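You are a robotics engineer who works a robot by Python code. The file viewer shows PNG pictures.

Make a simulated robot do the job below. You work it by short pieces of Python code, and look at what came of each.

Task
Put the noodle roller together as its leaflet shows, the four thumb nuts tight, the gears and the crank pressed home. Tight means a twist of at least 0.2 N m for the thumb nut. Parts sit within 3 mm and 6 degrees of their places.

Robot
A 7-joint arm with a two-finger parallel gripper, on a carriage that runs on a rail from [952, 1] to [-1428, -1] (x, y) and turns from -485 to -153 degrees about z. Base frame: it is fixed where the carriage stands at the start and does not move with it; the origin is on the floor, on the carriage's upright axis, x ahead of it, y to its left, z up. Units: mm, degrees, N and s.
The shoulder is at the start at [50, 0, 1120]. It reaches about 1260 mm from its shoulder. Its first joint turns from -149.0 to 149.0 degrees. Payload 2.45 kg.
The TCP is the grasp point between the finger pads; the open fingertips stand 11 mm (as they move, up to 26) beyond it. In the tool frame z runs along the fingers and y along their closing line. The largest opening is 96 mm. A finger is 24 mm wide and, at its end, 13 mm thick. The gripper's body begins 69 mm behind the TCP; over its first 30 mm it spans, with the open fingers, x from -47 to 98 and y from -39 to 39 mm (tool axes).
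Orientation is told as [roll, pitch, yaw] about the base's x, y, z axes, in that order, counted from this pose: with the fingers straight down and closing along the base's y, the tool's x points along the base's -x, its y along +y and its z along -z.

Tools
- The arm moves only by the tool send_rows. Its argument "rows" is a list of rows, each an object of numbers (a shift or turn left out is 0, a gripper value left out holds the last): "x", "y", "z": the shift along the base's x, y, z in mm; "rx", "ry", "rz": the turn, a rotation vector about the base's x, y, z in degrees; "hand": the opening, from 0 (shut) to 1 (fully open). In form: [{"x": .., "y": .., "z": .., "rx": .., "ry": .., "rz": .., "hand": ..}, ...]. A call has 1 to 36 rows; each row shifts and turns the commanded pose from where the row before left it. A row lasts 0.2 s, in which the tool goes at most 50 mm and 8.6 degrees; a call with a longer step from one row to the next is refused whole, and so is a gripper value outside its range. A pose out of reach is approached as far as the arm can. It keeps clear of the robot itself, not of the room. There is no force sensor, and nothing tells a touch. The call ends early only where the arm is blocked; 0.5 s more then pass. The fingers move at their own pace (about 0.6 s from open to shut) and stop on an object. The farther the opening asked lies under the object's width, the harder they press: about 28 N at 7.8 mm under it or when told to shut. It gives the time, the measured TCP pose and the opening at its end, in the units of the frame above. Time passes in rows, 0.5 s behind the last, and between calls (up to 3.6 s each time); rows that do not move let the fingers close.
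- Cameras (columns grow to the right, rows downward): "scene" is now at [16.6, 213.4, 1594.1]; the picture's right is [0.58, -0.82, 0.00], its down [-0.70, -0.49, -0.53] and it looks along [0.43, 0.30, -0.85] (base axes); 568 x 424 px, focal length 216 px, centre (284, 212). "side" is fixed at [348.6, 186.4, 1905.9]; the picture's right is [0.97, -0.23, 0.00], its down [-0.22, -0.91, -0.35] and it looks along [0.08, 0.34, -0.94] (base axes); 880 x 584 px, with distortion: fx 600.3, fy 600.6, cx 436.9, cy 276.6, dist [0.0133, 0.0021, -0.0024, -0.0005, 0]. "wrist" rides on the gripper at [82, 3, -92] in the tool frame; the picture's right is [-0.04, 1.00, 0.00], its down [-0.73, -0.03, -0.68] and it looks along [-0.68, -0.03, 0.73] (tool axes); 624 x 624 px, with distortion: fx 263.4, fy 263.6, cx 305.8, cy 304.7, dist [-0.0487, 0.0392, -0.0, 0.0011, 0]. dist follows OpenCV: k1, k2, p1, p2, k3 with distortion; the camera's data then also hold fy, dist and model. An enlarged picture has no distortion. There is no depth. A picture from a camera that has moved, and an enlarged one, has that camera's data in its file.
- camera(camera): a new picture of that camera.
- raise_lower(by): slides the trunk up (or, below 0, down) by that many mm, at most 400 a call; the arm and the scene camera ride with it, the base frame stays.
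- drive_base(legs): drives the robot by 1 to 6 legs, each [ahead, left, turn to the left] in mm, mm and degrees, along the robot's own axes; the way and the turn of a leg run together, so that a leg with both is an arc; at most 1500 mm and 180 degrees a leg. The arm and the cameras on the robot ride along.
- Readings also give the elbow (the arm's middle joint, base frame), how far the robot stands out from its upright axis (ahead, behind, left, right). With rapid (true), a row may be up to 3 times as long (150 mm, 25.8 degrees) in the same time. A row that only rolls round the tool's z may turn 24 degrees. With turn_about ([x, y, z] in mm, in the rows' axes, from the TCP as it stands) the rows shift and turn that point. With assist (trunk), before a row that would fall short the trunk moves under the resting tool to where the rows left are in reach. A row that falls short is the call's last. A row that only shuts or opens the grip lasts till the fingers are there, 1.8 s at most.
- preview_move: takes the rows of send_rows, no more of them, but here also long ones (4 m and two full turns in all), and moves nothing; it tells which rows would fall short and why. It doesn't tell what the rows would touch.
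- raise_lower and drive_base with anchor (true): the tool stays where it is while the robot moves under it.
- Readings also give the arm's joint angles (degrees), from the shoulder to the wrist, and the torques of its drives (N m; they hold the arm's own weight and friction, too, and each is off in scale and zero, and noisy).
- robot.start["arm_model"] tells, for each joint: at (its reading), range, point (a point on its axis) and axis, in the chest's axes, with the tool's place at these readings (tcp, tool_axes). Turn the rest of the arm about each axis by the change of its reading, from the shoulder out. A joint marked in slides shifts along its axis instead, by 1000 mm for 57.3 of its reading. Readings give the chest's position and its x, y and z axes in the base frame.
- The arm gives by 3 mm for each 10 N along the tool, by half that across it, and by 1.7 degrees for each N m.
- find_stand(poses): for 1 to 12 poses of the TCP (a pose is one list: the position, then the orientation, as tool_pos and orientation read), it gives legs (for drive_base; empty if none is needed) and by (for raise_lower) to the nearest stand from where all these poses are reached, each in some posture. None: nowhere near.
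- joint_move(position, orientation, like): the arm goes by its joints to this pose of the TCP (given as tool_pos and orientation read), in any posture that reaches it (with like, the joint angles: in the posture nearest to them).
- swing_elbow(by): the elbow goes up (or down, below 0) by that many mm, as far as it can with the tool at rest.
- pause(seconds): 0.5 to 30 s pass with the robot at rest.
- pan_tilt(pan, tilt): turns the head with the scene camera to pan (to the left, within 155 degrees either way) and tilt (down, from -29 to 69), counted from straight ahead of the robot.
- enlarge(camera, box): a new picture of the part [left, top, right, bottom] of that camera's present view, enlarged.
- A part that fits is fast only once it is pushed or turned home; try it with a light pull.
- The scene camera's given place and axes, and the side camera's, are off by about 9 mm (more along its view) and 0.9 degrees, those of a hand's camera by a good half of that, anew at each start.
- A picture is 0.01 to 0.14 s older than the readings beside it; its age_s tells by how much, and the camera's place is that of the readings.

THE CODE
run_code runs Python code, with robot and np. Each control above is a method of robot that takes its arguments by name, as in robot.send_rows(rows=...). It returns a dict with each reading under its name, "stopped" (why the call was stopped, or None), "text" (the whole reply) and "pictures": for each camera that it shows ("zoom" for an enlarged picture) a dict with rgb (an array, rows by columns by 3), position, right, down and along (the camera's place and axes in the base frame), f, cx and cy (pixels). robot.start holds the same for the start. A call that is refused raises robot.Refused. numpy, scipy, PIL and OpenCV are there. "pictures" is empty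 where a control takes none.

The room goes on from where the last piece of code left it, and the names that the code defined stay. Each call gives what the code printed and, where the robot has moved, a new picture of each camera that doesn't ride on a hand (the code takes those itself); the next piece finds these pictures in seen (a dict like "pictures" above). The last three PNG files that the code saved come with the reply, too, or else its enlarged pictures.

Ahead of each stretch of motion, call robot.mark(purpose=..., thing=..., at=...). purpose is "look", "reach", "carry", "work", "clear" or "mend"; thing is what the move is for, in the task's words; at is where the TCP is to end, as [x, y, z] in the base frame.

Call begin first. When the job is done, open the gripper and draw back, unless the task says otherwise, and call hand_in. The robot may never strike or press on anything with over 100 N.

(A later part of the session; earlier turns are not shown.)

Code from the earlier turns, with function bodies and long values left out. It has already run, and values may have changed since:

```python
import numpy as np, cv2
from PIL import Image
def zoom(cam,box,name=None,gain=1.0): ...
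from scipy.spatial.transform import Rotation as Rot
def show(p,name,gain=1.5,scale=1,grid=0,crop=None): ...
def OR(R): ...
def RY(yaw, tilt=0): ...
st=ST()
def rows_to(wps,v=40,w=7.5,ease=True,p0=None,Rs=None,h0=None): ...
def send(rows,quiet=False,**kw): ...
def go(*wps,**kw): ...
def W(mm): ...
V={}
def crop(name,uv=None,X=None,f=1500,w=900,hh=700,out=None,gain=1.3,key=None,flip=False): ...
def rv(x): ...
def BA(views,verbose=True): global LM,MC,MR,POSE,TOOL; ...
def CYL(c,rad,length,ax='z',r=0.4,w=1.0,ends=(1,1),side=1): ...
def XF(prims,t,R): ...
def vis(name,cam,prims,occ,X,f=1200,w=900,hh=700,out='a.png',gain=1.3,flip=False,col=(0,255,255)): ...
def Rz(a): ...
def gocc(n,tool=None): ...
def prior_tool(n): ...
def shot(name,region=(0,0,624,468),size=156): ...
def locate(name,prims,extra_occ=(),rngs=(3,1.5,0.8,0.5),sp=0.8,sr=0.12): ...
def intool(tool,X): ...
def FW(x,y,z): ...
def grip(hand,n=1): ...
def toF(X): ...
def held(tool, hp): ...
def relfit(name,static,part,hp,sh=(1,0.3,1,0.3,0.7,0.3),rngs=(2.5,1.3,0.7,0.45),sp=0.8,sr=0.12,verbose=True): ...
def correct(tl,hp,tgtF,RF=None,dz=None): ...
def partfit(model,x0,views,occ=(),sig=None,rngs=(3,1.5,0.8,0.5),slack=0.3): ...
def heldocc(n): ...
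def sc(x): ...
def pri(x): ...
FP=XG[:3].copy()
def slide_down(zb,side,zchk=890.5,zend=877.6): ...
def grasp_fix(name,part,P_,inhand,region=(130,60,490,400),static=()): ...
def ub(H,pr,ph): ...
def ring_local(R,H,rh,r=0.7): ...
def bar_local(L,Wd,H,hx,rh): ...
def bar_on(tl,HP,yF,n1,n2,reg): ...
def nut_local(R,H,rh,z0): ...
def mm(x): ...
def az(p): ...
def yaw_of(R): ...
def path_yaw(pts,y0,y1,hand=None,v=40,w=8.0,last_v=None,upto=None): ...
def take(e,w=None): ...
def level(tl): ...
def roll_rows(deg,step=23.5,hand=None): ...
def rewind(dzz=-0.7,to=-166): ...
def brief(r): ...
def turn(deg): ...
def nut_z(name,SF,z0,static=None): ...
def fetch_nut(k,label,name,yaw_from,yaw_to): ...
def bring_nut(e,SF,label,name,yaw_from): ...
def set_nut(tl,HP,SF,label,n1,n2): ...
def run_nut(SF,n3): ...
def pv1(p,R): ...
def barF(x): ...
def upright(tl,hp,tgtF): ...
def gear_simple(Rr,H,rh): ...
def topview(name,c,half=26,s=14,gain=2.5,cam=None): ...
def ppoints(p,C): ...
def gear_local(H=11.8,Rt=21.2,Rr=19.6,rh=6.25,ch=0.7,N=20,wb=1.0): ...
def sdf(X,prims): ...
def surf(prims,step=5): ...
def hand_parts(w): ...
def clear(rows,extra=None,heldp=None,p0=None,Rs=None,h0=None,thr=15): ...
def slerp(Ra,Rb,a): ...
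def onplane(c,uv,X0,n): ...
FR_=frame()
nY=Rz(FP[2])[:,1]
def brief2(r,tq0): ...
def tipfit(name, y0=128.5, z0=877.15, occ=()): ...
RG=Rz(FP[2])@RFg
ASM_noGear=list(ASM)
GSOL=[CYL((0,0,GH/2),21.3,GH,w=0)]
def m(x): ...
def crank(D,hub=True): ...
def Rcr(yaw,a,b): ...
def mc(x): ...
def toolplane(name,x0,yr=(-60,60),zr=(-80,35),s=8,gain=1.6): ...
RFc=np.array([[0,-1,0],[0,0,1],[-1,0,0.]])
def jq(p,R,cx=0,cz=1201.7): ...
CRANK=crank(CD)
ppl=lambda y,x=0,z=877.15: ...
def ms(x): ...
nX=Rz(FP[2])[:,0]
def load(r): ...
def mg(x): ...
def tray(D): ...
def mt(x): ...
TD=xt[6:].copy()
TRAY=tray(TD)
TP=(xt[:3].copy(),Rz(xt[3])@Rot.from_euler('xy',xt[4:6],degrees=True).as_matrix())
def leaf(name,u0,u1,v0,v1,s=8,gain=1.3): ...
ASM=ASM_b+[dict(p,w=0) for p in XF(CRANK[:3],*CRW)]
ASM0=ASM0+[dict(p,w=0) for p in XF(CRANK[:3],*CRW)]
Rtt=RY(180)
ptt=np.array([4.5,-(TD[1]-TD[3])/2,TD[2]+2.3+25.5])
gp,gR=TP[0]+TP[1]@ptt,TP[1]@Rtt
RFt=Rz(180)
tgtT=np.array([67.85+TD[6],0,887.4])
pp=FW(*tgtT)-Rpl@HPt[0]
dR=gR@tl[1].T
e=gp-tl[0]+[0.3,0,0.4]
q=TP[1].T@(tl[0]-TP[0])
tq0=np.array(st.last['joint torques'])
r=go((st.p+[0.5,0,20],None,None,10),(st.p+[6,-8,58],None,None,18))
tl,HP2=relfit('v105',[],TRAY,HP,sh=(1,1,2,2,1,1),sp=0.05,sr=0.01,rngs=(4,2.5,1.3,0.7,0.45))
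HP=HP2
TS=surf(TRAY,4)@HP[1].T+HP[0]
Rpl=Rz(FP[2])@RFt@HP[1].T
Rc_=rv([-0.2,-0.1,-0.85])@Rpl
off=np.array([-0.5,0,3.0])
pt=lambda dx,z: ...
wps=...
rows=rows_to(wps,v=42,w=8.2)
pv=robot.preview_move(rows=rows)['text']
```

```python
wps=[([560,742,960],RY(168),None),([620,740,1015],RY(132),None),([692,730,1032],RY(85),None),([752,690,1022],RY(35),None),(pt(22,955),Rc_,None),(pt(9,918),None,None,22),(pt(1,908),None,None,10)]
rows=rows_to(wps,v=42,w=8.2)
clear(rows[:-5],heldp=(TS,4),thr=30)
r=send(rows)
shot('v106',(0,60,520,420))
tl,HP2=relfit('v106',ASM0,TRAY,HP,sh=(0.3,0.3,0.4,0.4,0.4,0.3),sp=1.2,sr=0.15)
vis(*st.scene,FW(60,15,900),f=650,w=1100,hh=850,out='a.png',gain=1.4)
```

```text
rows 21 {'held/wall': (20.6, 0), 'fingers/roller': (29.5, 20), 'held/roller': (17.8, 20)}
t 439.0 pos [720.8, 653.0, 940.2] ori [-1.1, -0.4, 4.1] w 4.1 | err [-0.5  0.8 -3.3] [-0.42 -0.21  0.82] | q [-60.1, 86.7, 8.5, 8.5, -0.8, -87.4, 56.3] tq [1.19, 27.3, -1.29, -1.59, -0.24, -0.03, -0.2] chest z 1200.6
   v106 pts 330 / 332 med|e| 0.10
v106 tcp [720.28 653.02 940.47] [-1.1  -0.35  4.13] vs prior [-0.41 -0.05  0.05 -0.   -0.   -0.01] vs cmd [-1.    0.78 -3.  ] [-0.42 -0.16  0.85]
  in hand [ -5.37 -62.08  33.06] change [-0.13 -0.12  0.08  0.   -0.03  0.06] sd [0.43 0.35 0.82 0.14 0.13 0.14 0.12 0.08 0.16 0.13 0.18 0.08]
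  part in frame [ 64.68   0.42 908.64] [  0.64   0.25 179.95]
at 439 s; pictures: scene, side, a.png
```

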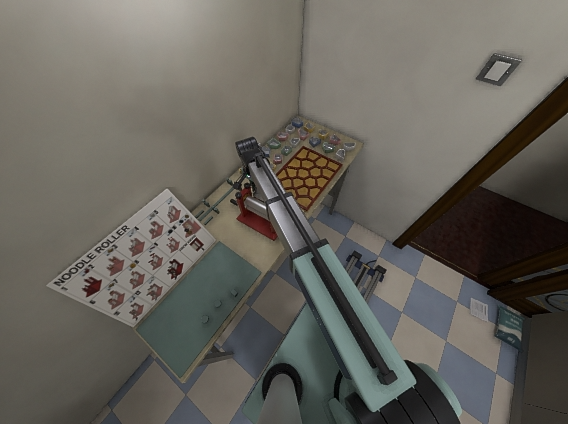

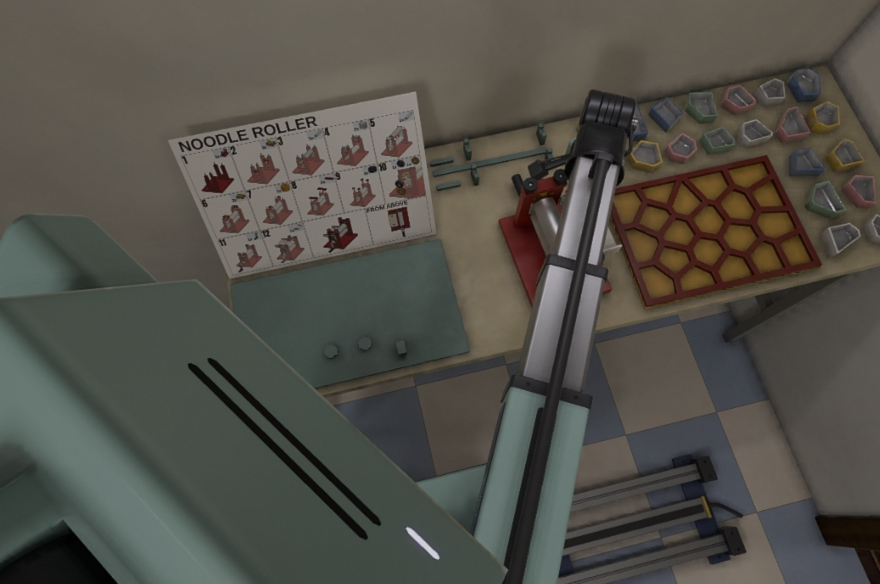

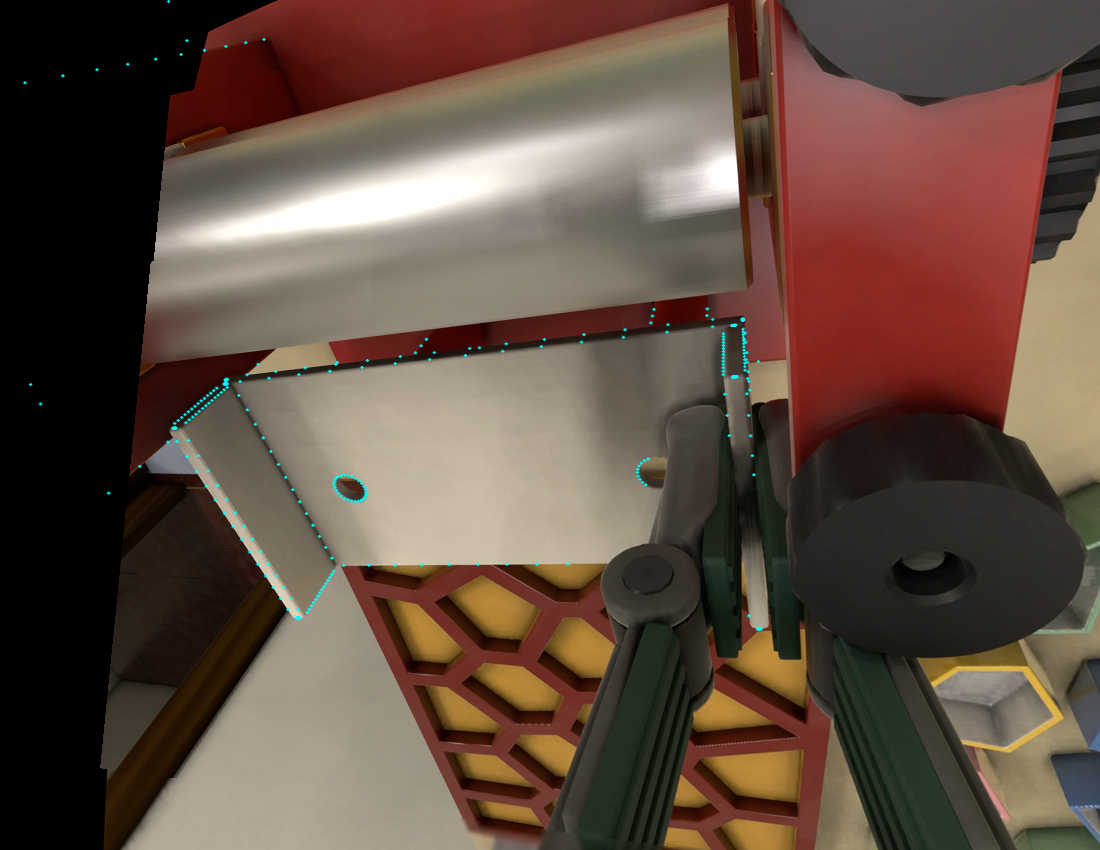

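```python
for p in ASM_noGear[139:]: print(p['k'],toF(p['c']).round(2) if 'c' in p else '',np.round(p.get('h',0),2),p.get('w'))
NUTS=ASM_noGear[139:]
S1=ASM0+NUTS
tl,HP2=relfit('v106',S1,TRAY,HP,sh=(0.3,0.3,0.4,0.4,0.4,0.3),sp=1.0,sr=0.15,rngs=(4,2.5,1.3,0.7,0.45))
vis('v106',st.scene[1],ASM+XF(TRAY,*held(tl,HP2)),st.scene[3],FW(20,60,950),f=520,w=1100,hh=950,out='a.png',gain=1.6)
show(V['v106'],'b.png',1.4,1.4)
```

```text
box [ -0.   -82.4  958.47] [39.75 10.96  5.47] 1.0
circ [-29.   -82.4  963.94] [3.58 3.58 0.  ] 1.0
circ [ 29.   -82.4  963.94] [3.58 3.58 0.  ] 1.0
box [  0.38  81.41 958.22] [39.75 10.96  5.47] 1.0
circ [-28.56  81.41 963.97] [3.58 3.58 0.  ] 1.0
circ [ 29.43  81.41 963.41] [3.58 3.58 0.  ] 1.0
cyl [-29.   -81.8  973.75] [12.9 12.9  5.5] 1.0
circ [-29.   -81.8  978.85] [3.35 3.35 0.  ] 1.0
cyl [-29.   -81.8  966.15] [9.  9.  2.1] 0
cyl [ 29.   -81.8  973.75] [12.9 12.9  5.5] 1.0
circ [ 29.   -81.8  978.85] [3.35 3.35 0.  ] 1.0
cyl [ 29.   -81.8  966.15] [9.  9.  2.1] 0
cyl [-29.    81.8  973.75] [12.9 12.9  5.5] 1.0
circ [-29.    81.8  978.85] [3.35 3.35 0.  ] 1.0
cyl [-29.    81.8  966.15] [9.  9.  2.1] 0
cyl [ 29.    81.8  973.75] [12.9 12.9  5.5] 1.0
circ [ 29.    81.8  978.85] [3.35 3.35 0.  ] 1.0
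cyl [ 29.    81.8  966.15] [9.  9.  2.1] 0
   v106 pts 330 / 332 med|e| 0.10
v106 tcp [720.3  653.01 940.46] [-1.1  -0.35  4.13] vs prior [-0.39 -0.06  0.04 -0.   -0.   -0.02] vs cmd [-0.97  0.78 -3.01] [-0.42 -0.16  0.85]
  in hand [ -5.37 -62.08  33.06] change [-0.13 -0.12  0.08  0.   -0.03  0.06] sd [0.41 0.35 0.75 0.13 0.13 0.14 0.12 0.08 0.16 0.13 0.18 0.08]
  part in frame [ 64.7    0.41 908.63] [  0.64   0.25 179.94]
at 439 s; pictures: a.png, b.png
```

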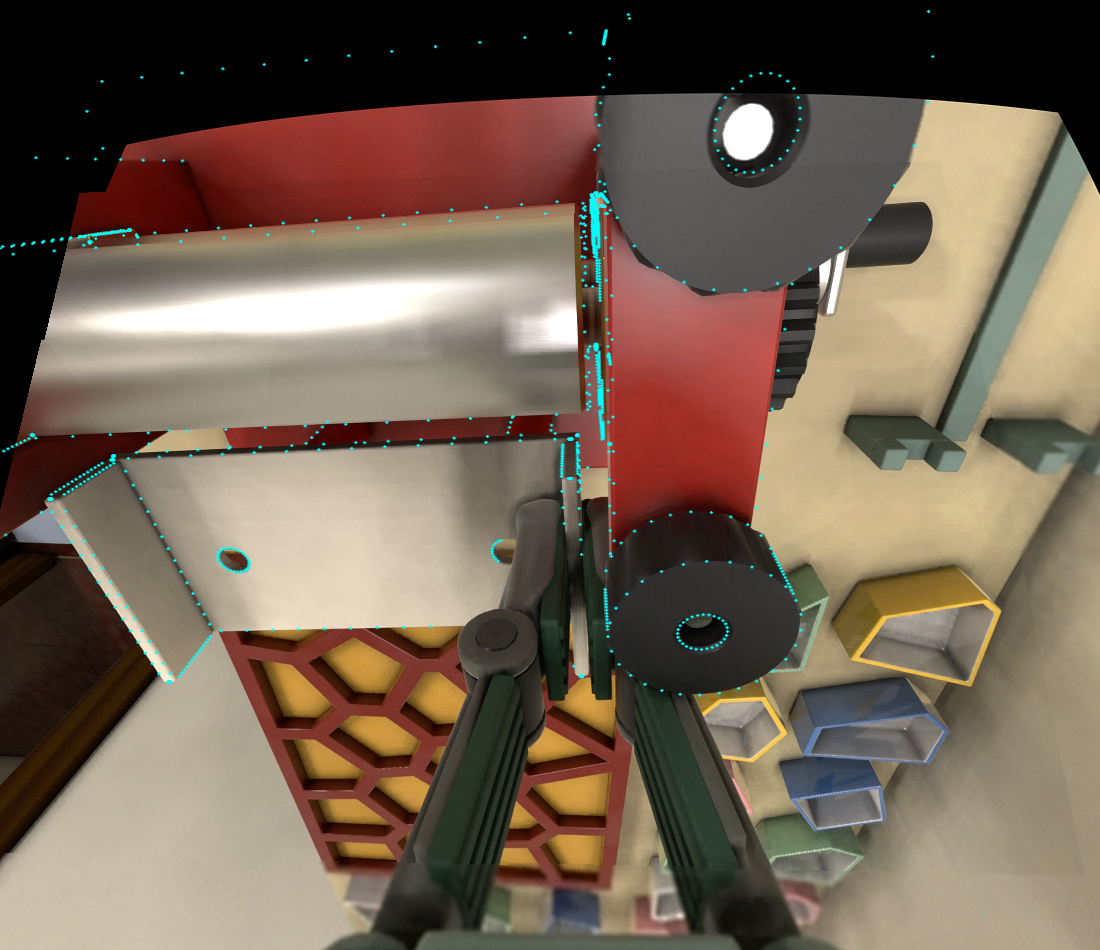

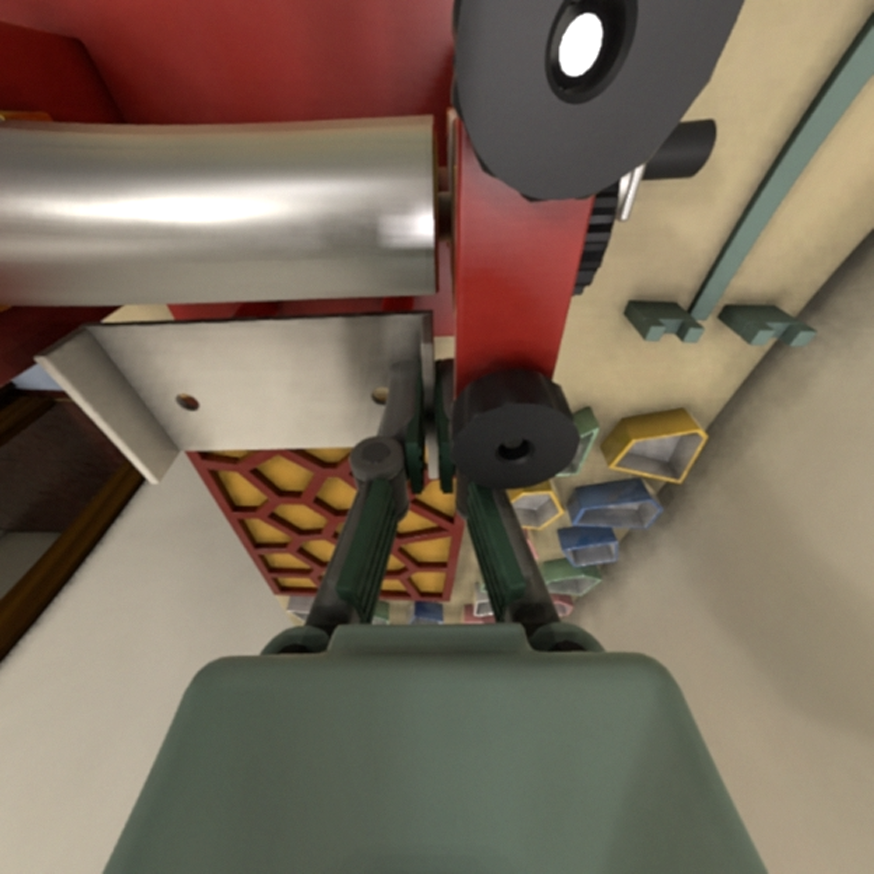

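```python
S1=FR_+[dict(p,w=0) for p in ASM_noGear[15:139] if p['k'] in('box','cyl')]+[p for p in NUTS if p['k']!='circ']
tl,HP2=relfit('v106',S1,TRAY,HP,sh=(0.3,0.3,0.4,0.4,0.4,0.3),sp=1.0,sr=0.15,rngs=(4,2.5,1.3,0.7,0.45))
vis(*st.scene,FW(20,60,950),f=520,w=1100,hh=950,out='a.png',gain=1.6)
t_,R_=held(tl,HP2)
for s in (-1,1): print('hole',toF(t_+R_@[TD[6],s*TD[5],0]).round(2))
```

```text
v106 pts 438 / 442 med|e| 0.10
v106 tcp [720.15 653.23 940.7 ] [-1.12 -0.36  4.1 ] vs prior [-0.54  0.15  0.28 -0.03 -0.02 -0.04] vs cmd [-1.13  0.99 -2.77] [-0.45 -0.17  0.82]
  in hand [ -5.37 -62.08  33.06] change [-0.13 -0.12  0.08  0.   -0.03  0.06] sd [0.17 0.08 0.21 0.08 0.11 0.09 0.12 0.08 0.16 0.13 0.18 0.08]
  part in frame [ 64.54   0.61 908.9 ] [  0.67   0.27 179.91]
hole [ 67.6   42.47 908.43]
hole [ 67.46 -41.26 909.4 ]
at 439 s; pictures: a.png
```

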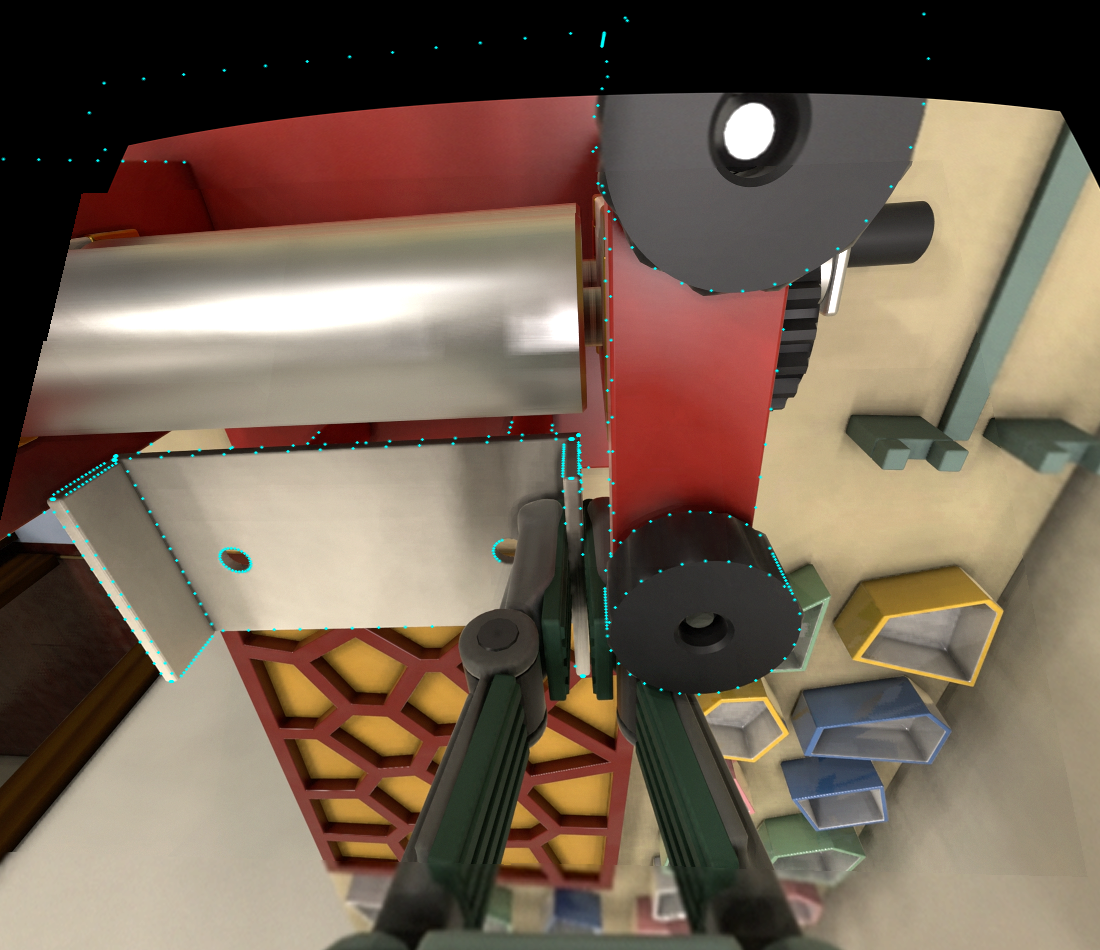

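```python
HP=HP2
p1,R1=correct(tl,HP,(tgtT[0],0,904.5),RFt)
tq0=np.array(st.last['joint torques'])
r=go((p1,R1,None,2.5),(p1-[0,0,8],None,None,3),ease=False); print((np.array(r['joint torques'])-tq0).round(2))
shot('v107',(0,60,520,420))
tl,HP2=relfit('v107',S1,TRAY,HP,sh=(0.3,0.3,0.6,1.0,0.6,0.3),sp=1.0,sr=0.15,rngs=(4,2.5,1.3,0.7,0.45))
t_,R_=held(tl,HP2)
for s in (-1,1): print('hole',toF(t_+R_@[TD[6],s*TD[5],0]).round(2))
vis(*st.scene,FW(60,10,900),f=900,w=1100,hh=650,out='a.png',gain=1.6)
```

```text
t 440.4 pos [721.5, 652.4, 929.5] ori [-0.3, 0.2, 4.3] w 4.1 | err [-0.2  1.1 -2.3] [-0.3   0.12  0.93] | q [-59.7, 85.8, 8.4, 8.4, 0.0, -86.1, 55.9] tq [1.6, 27.93, -1.62, -1.77, -0.22, 0.05, -0.12] chest z 1200.6
[ 0.41  0.63 -0.33 -0.18  0.02  0.08  0.08]
   v107 pts 420 / 437 med|e| 0.10
v107 tcp [720.86 652.   929.24] [-0.23  0.2   4.2 ] vs prior [-0.41 -0.61 -0.33  0.05 -0.   -0.07] vs cmd [-0.86  0.73 -2.58] [-0.23  0.13  0.83]
  in hand [ -5.46 -62.14  33.15] change [-0.09 -0.05  0.09  0.12 -0.13  0.05] sd [0.17 0.11 0.18 0.12 0.1  0.1  0.13 0.08 0.17 0.13 0.19 0.09]
  part in frame [ 65.04  -0.2  896.32] [ -0.11  -0.17 179.97]
hole [ 68.05  41.67 896.39]
hole [ 68.01 -42.07 896.23]
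at 440 s; pictures: scene, side, a.png
```

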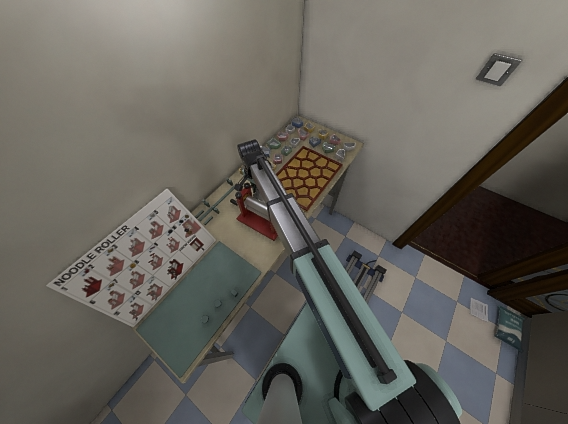

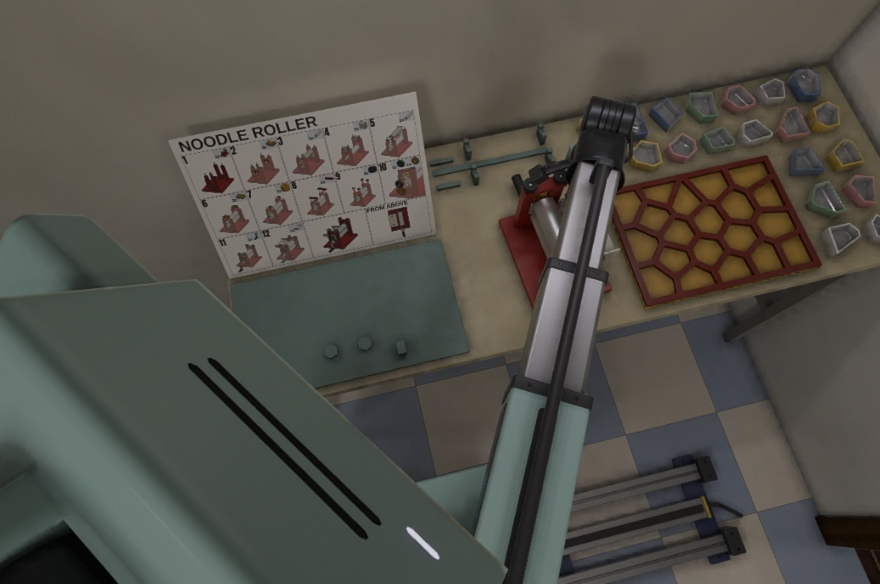

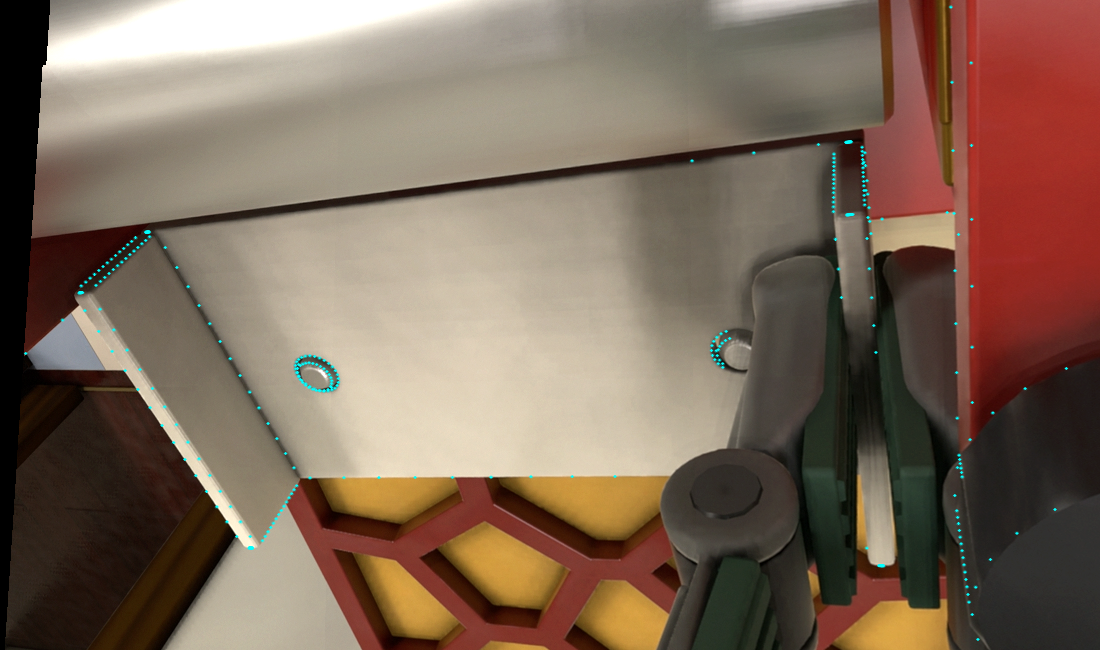

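```python
tq0=np.array(st.last['joint torques'])
r=go((st.p+[-0.1,0.2,-9.4],None,None),v=3,ease=False); print((np.array(r['joint torques'])-tq0).round(2))
shot('v108',(0,60,520,420))
tl,HP2=relfit('v108',S1,TRAY,HP2,sh=(0.3,0.3,0.6,1.0,0.6,0.3),sp=1.0,sr=0.15,rngs=(3,1.3,0.7,0.45))
t_,R_=held(tl,HP2)
for s in (-1,1): print('hole',toF(t_+R_@[TD[6],s*TD[5],0]).round(2))
vis(*st.scene,FW(60,10,900),f=900,w=1100,hh=650,out='a.png',gain=1.6)
```

```text
t 441.6 pos [721.6, 651.8, 920.3] ori [-0.3, -0.1, 4.2] w 4.1 | err [-0.   0.3 -2.1] [-0.28 -0.18  0.83] | q [-59.8, 85.1, 8.4, 8.4, -0.2, -85.3, 55.9] tq [1.35, 23.3, -2.46, -2.58, -0.16, -0.27, -0.13] chest z 1200.8
[-0.25 -4.63 -0.84 -0.81  0.06 -0.32 -0.01]
   v108 pts 350 / 388 med|e| 0.08
v108 tcp [721.16 651.62 920.59] [-0.3  -0.08  4.15] vs prior [-0.52 -0.2   0.24 -0.06 -0.   -0.06] vs cmd [-0.46  0.15 -1.83] [-0.28 -0.16  0.79]
  in hand [ -5.5  -62.15  33.09] change [-0.05 -0.01 -0.06  0.09 -0.07 -0.02] sd [0.18 0.08 0.17 0.11 0.11 0.09 0.15 0.09 0.18 0.14 0.21 0.1 ]
  part in frame [ 65.47  -0.66 887.83] [  0.05   0.18 179.94]
hole [ 68.5   41.21 887.8 ]
hole [ 68.42 -42.53 887.88]
at 442 s; pictures: scene, side, a.png
```

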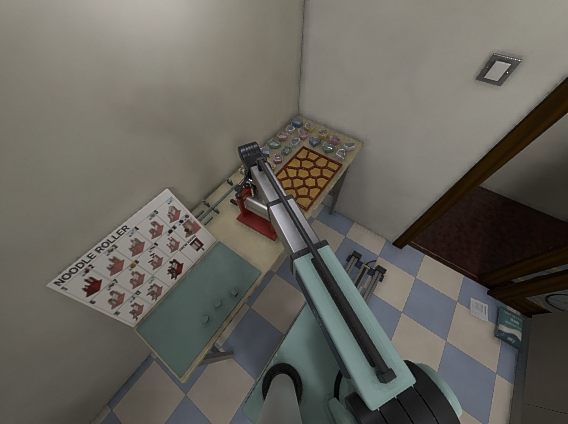

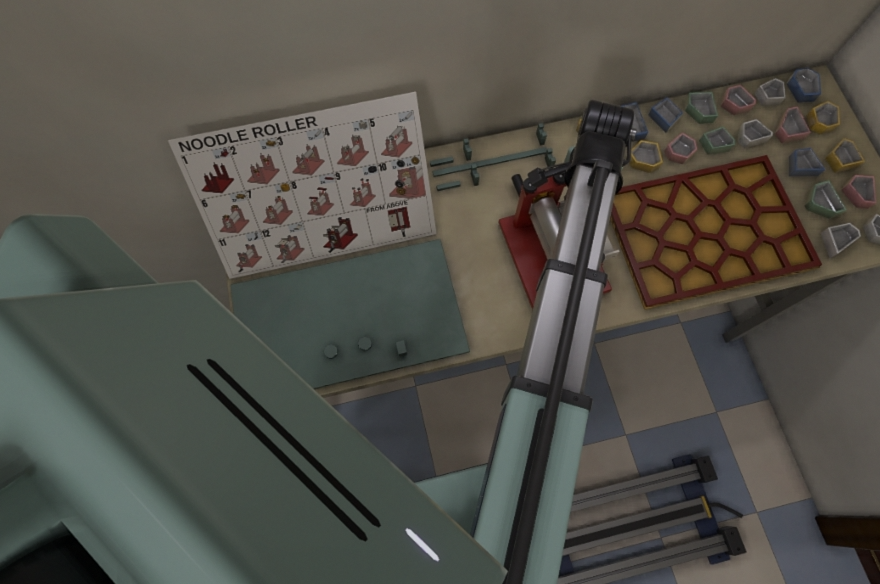

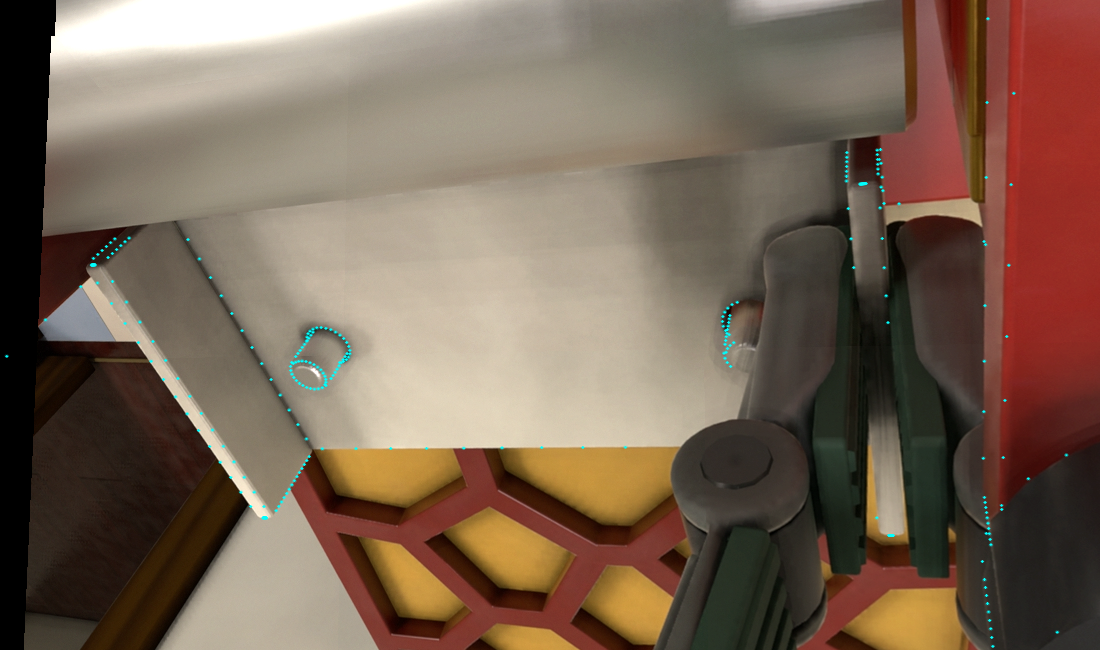

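```python
robot.mark(purpose='clear',thing='tray',at=[float(v) for v in st.p+[10,0,130]])
sh_=nY*1.2
r=send([dict(x=float(sh_[0]),y=float(sh_[1]),z=0.6,hand=W(8.2)),dict(hand=W(8.2)),dict(hand=W(8.2))]); print((np.array(r['joint torques'])-tq0).round(2))
assert r['gripper_width']>6.5
r=go((st.p+[0,0,10],None,None,5),(st.p+nX*4+[0,0,26],None,None,9),ease=False); print((np.array(r['joint torques'])-tq0).round(2))
shot('v109',(0,60,520,420))
TW=(FW(*tgtT),Rz(FP[2])@RFt)
tl=locate('v109',S1,extra_occ=XF(TRAY[:1],*TW),sp=1.0)
def mtf(x): return XF(TRAY,FW(*x[:3]),Rz(FP[2])@Rot.from_euler('xyz',x[3:6],degrees=True).as_matrix())
occ=[dict(p,w=0) for p in S1 if p['k'] in('box','cyl')]
xf=partfit(mtf,[*tgtT,0,0,180],['v109'],occ=occ,sig=[1,1,2,2,2,1],slack=0.05)
vis('v109',POSE['v109'],S1+mtf(xf),gocc('v109'),FW(60,10,900),f=900,w=1100,hh=650,out='a.png',gain=1.6)
```

```text
t 442.3 pos [720.5, 652.8, 920.0] ori [-0.3, -0.1, 4.2] w 7.7 | err [-1.   0.1 -3. ] [-0.28 -0.18  0.83] | q [-59.8, 85.0, 8.4, 8.4, -0.2, -85.3, 56.0] tq [2.74, 27.21, -2.38, -2.79, -0.28, -0.19, -0.22] chest z 1200.6
[ 1.14 -0.72 -0.76 -1.02 -0.06 -0.24 -0.1 ]
t 443.6 pos [725.2, 654.2, 946.7] ori [-0.3, 0.0, 4.2] w 8.0 | err [-0.3  1.2 -2.3] [-0.29 -0.08  0.83] | q [-59.5, 87.1, 8.5, 8.5, -0.2, -87.3, 55.7] tq [1.58, 28.05, -0.71, -1.25, -0.27, -0.09, -0.12] chest z 1200.6
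[-0.02  0.12  0.91  0.52 -0.05 -0.14  0.  ]
   v109 pts 138 / 195 med|e| 0.15
v109 tcp [725.66 653.77 946.51] [-0.34 -0.02  4.17] vs prior [ 0.23 -0.61 -0.11 -0.05  0.   -0.01] sd [0.14 0.08 0.23 0.1  0.1  0.07] vs cmd [ 0.14  0.8  -2.51] [-0.33 -0.09  0.81]
   v109 pts 322 / 330 med|e| 0.08
fit [ 65.19   0.69 887.91  -0.12   0.6  180.14] sd [0.12 0.08 0.18 0.15 0.24 0.08] slack [-0. -0. -0.]
at 444 s; pictures: scene, side, a.png
```

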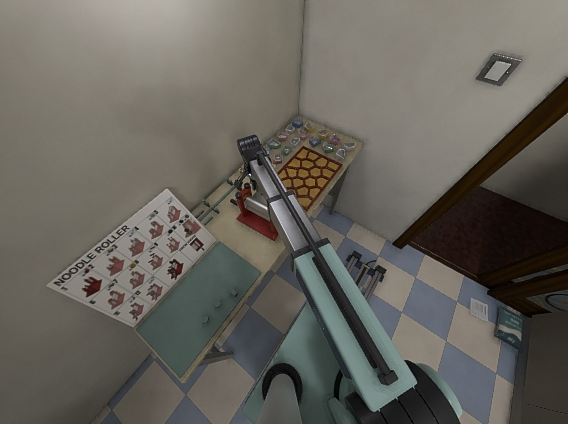

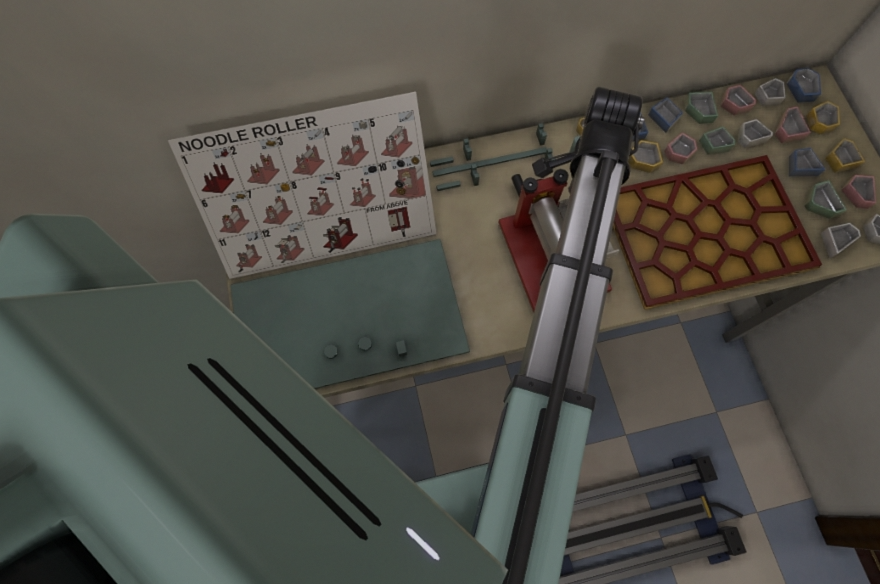

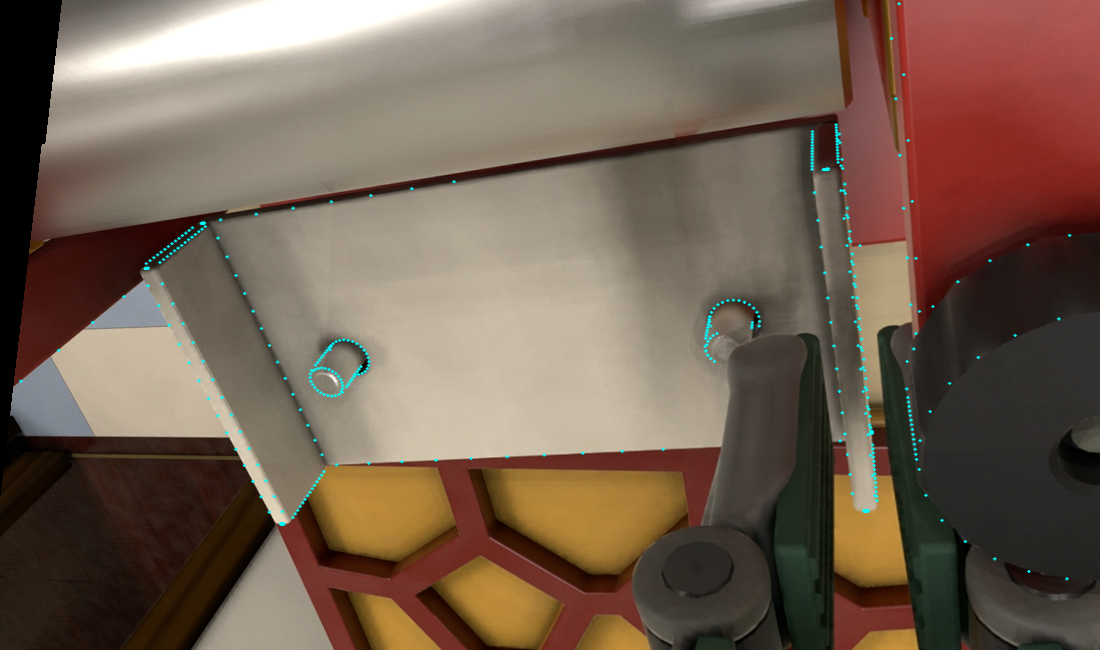

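```python
ASM=ASM+[dict(p,w=0) for p in XF([TRAY[0],TRAY[1],TRAY[3]],*TW)]
pf=np.array([575,600,1105.])
wps=[(st.p+nX*6+[0,0,50],None,None,25),(st.p+nX*2+[0,0,105],None,W(25)),([670,630,1095],None,W(70)),(pf,None,1.0)]
rows=rows_to(wps,v=42)
clear(rows,thr=30)
robot.mark(purpose='clear',thing='noodle roller',at=[float(v) for v in pf])
r=send(rows)
shot('v110',(60,40,600,440),size=135)
tl=locate('v110',S1,extra_occ=XF(TRAY[:1],*TW),sp=1.2)
show(V['v110'],'a.png',1.4,1.6)
cc=crop('v110',X=FW(15,30,900),f=900,w=1200,hh=850,out='b.png',gain=1.5)
z=zoom('side',[470,140,650,330],'c.png',1.5)
```

```text
rows 9 {'fingers/roller': (12.4, 0), 'links/roller': (10.9, 0)}
t 446.0 pos [576.4, 599.0, 1099.6] ori [-0.4, 0.0, 4.1] w 96.2 | err [ 1.4 -1.  -5.4] [-0.39 -0.08  0.73] | q [-68.7, 100.1, 5.5, 5.5, -0.1, -100.5, 64.9] tq [1.41, 23.73, 5.29, 4.78, -0.14, -0.09, -0.11] chest z 1200.6
   v110 pts 683 / 701 med|e| 0.17
v110 tcp [ 575.33  599.17 1099.51] [-0.43  0.1   4.24] vs prior [-0.9  -0.21 -0.41 -0.08  0.06  0.09] sd [0.19 0.19 0.14 0.04 0.05 0.04] vs cmd [ 0.33 -0.83 -5.49] [-0.43  0.02  0.87]
at 446 s; pictures: scene, side, a.png, b.png, c.png
```

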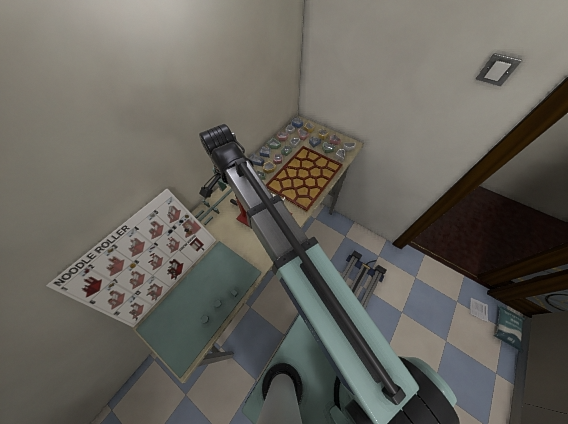

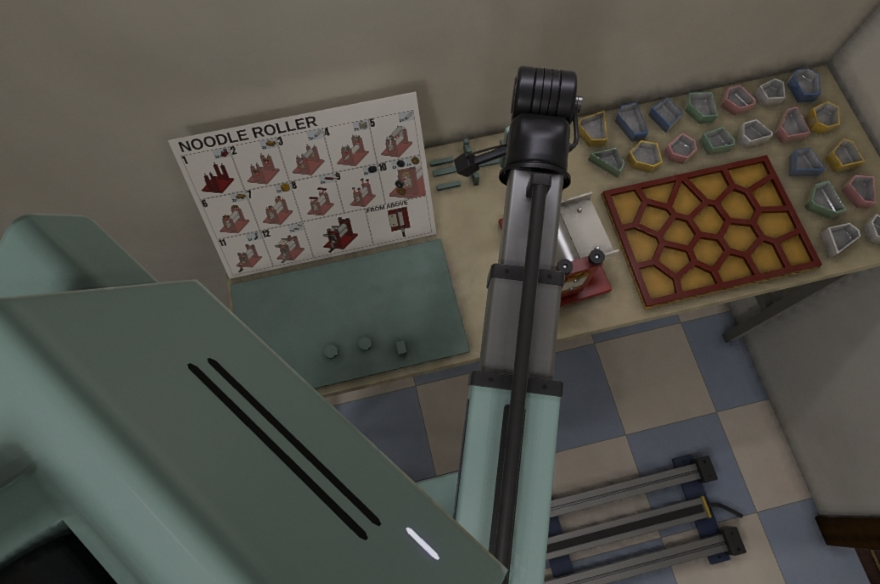

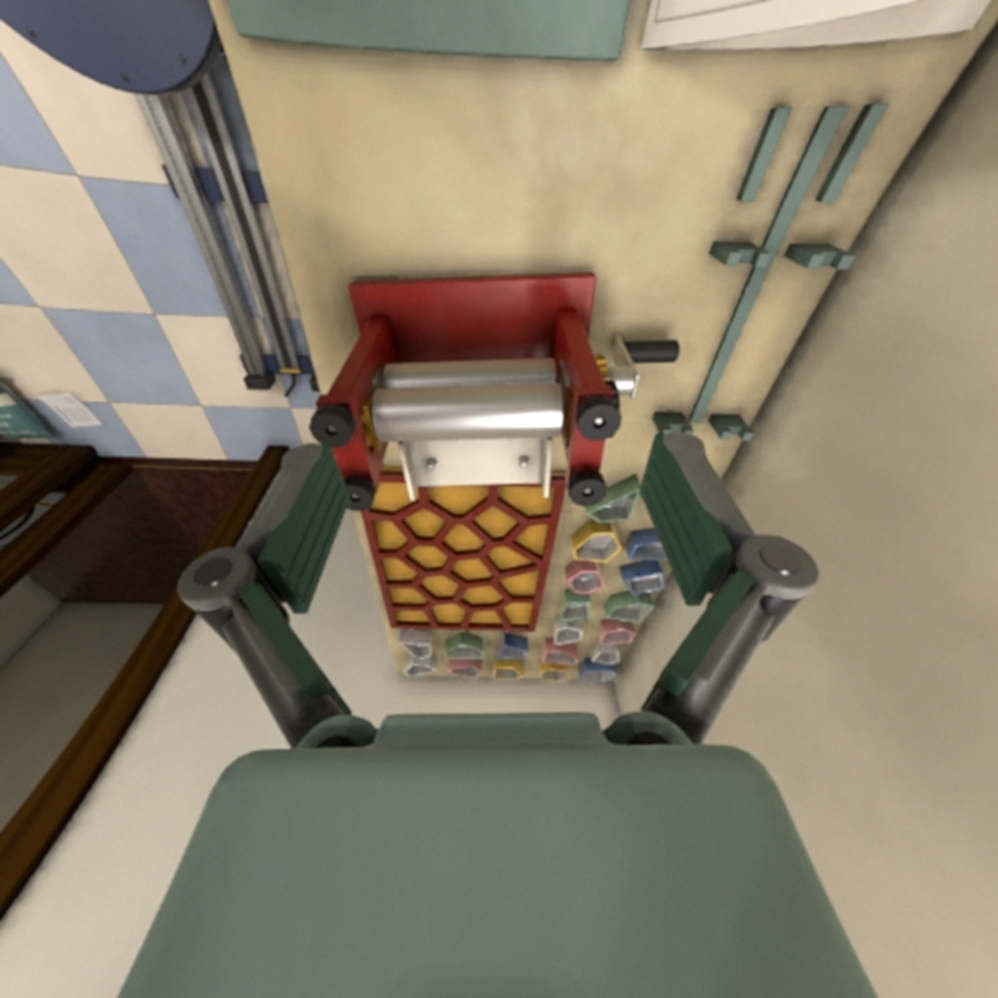

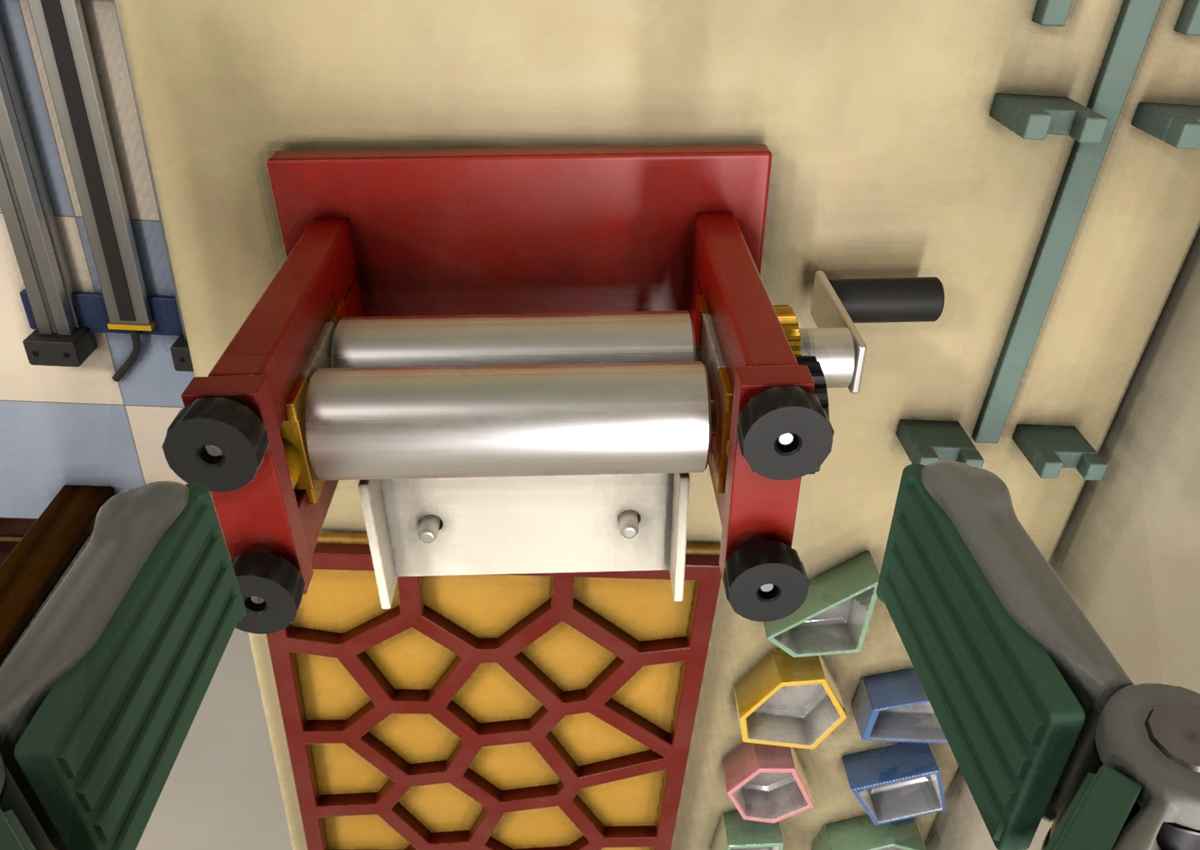

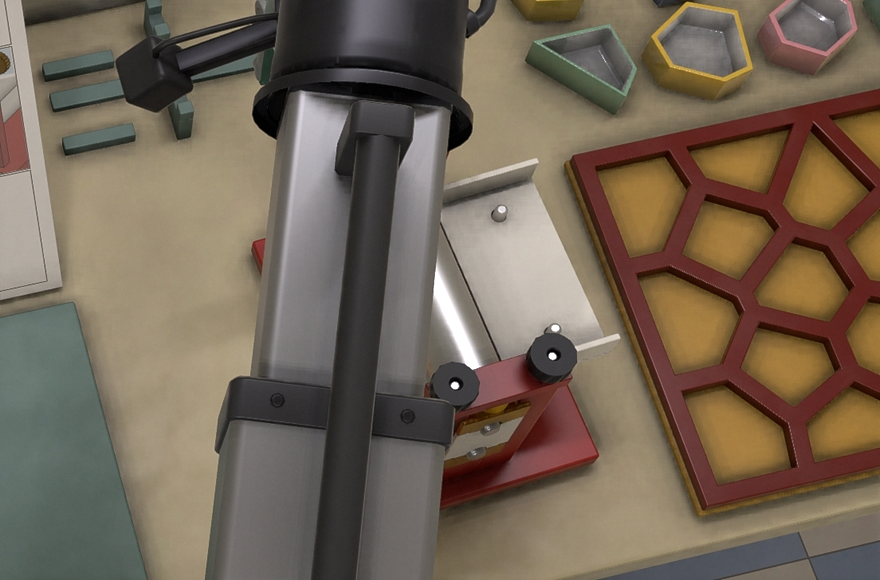

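```python
occ=[dict(p,w=0) for p in S1 if p['k'] in('box','cyl')]+XF(GSOL,FW(0,95.6,919.15),RG)
def mcf(x): return XF(CRANK[:3],FW(*x[:3]),Rz(FP[2])@Rot.from_euler('xyz',x[3:6],degrees=True).as_matrix()@RFc)
xcf=partfit(mcf,[0,107.7,877.15,0,0,0],['v110'],occ=occ,sig=[0.5,2,0.3,1,5,1],slack=0.05); s1=st.scenes[0]
xf=partfit(mtf,[*tgtT,0,0,180],['v110'],occ=occ,sig=[1,1,1.5,2,2,1],slack=0.05); s2=st.scenes[0]
def mr(x): return XF([CYL((x[2],x[0],877.15),20,137,'y',r=1.8),CYL((x[3],x[1],919.15),20,137,'y',r=1.8)],FW(0,0,0),Rz(FP[2]))
xr=partfit(mr,[-1,-1,0,0],['v110'],occ=[dict(p,w=0) for p in FR_]+[dict(p,w=0) for p in NUTS if p['k']!='circ'],sig=[2,2,1,1],slack=0.05)
vis('v110',POSE['v110'],S1+mcf(xcf)+mtf(xf),gocc('v110'),FW(15,40,900),f=1200,w=1250,hh=800,out='a.png',gain=1.5)
a=np.asarray(robot.start['pictures']['side']['rgb']); b=np.asarray(robot.camera(camera='side')['pictures']['side']['rgb'])
Image.fromarray(np.clip(np.vstack([a[50:420,150:],b[50:420,150:]])*1.4,0,255).astype(np.uint8)).resize((1095,1110)).save('b.png')
```

```text
v110 pts 188 / 194 med|e| 0.14
fit [  0.13 107.15 877.13   0.37   0.01   0.12] sd [0.2  0.16 0.28 0.13 0.28 0.3 ] slack [-0.  0.  0.]
   v110 pts 189 / 189 med|e| 0.07
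fit [ 65.18   0.57 888.32  -0.04   0.63 180.21] sd [0.25 0.08 0.29 0.25 0.39 0.17] slack [-0. -0. -0.]
   v110 pts 80 / 82 med|e| 0.11
fit [-2.43 -1.53  1.76 -0.18] sd [0.17 0.17 0.16 0.13] slack [-0.  0.  0.]
at 446 s; pictures: a.png, b.png
```

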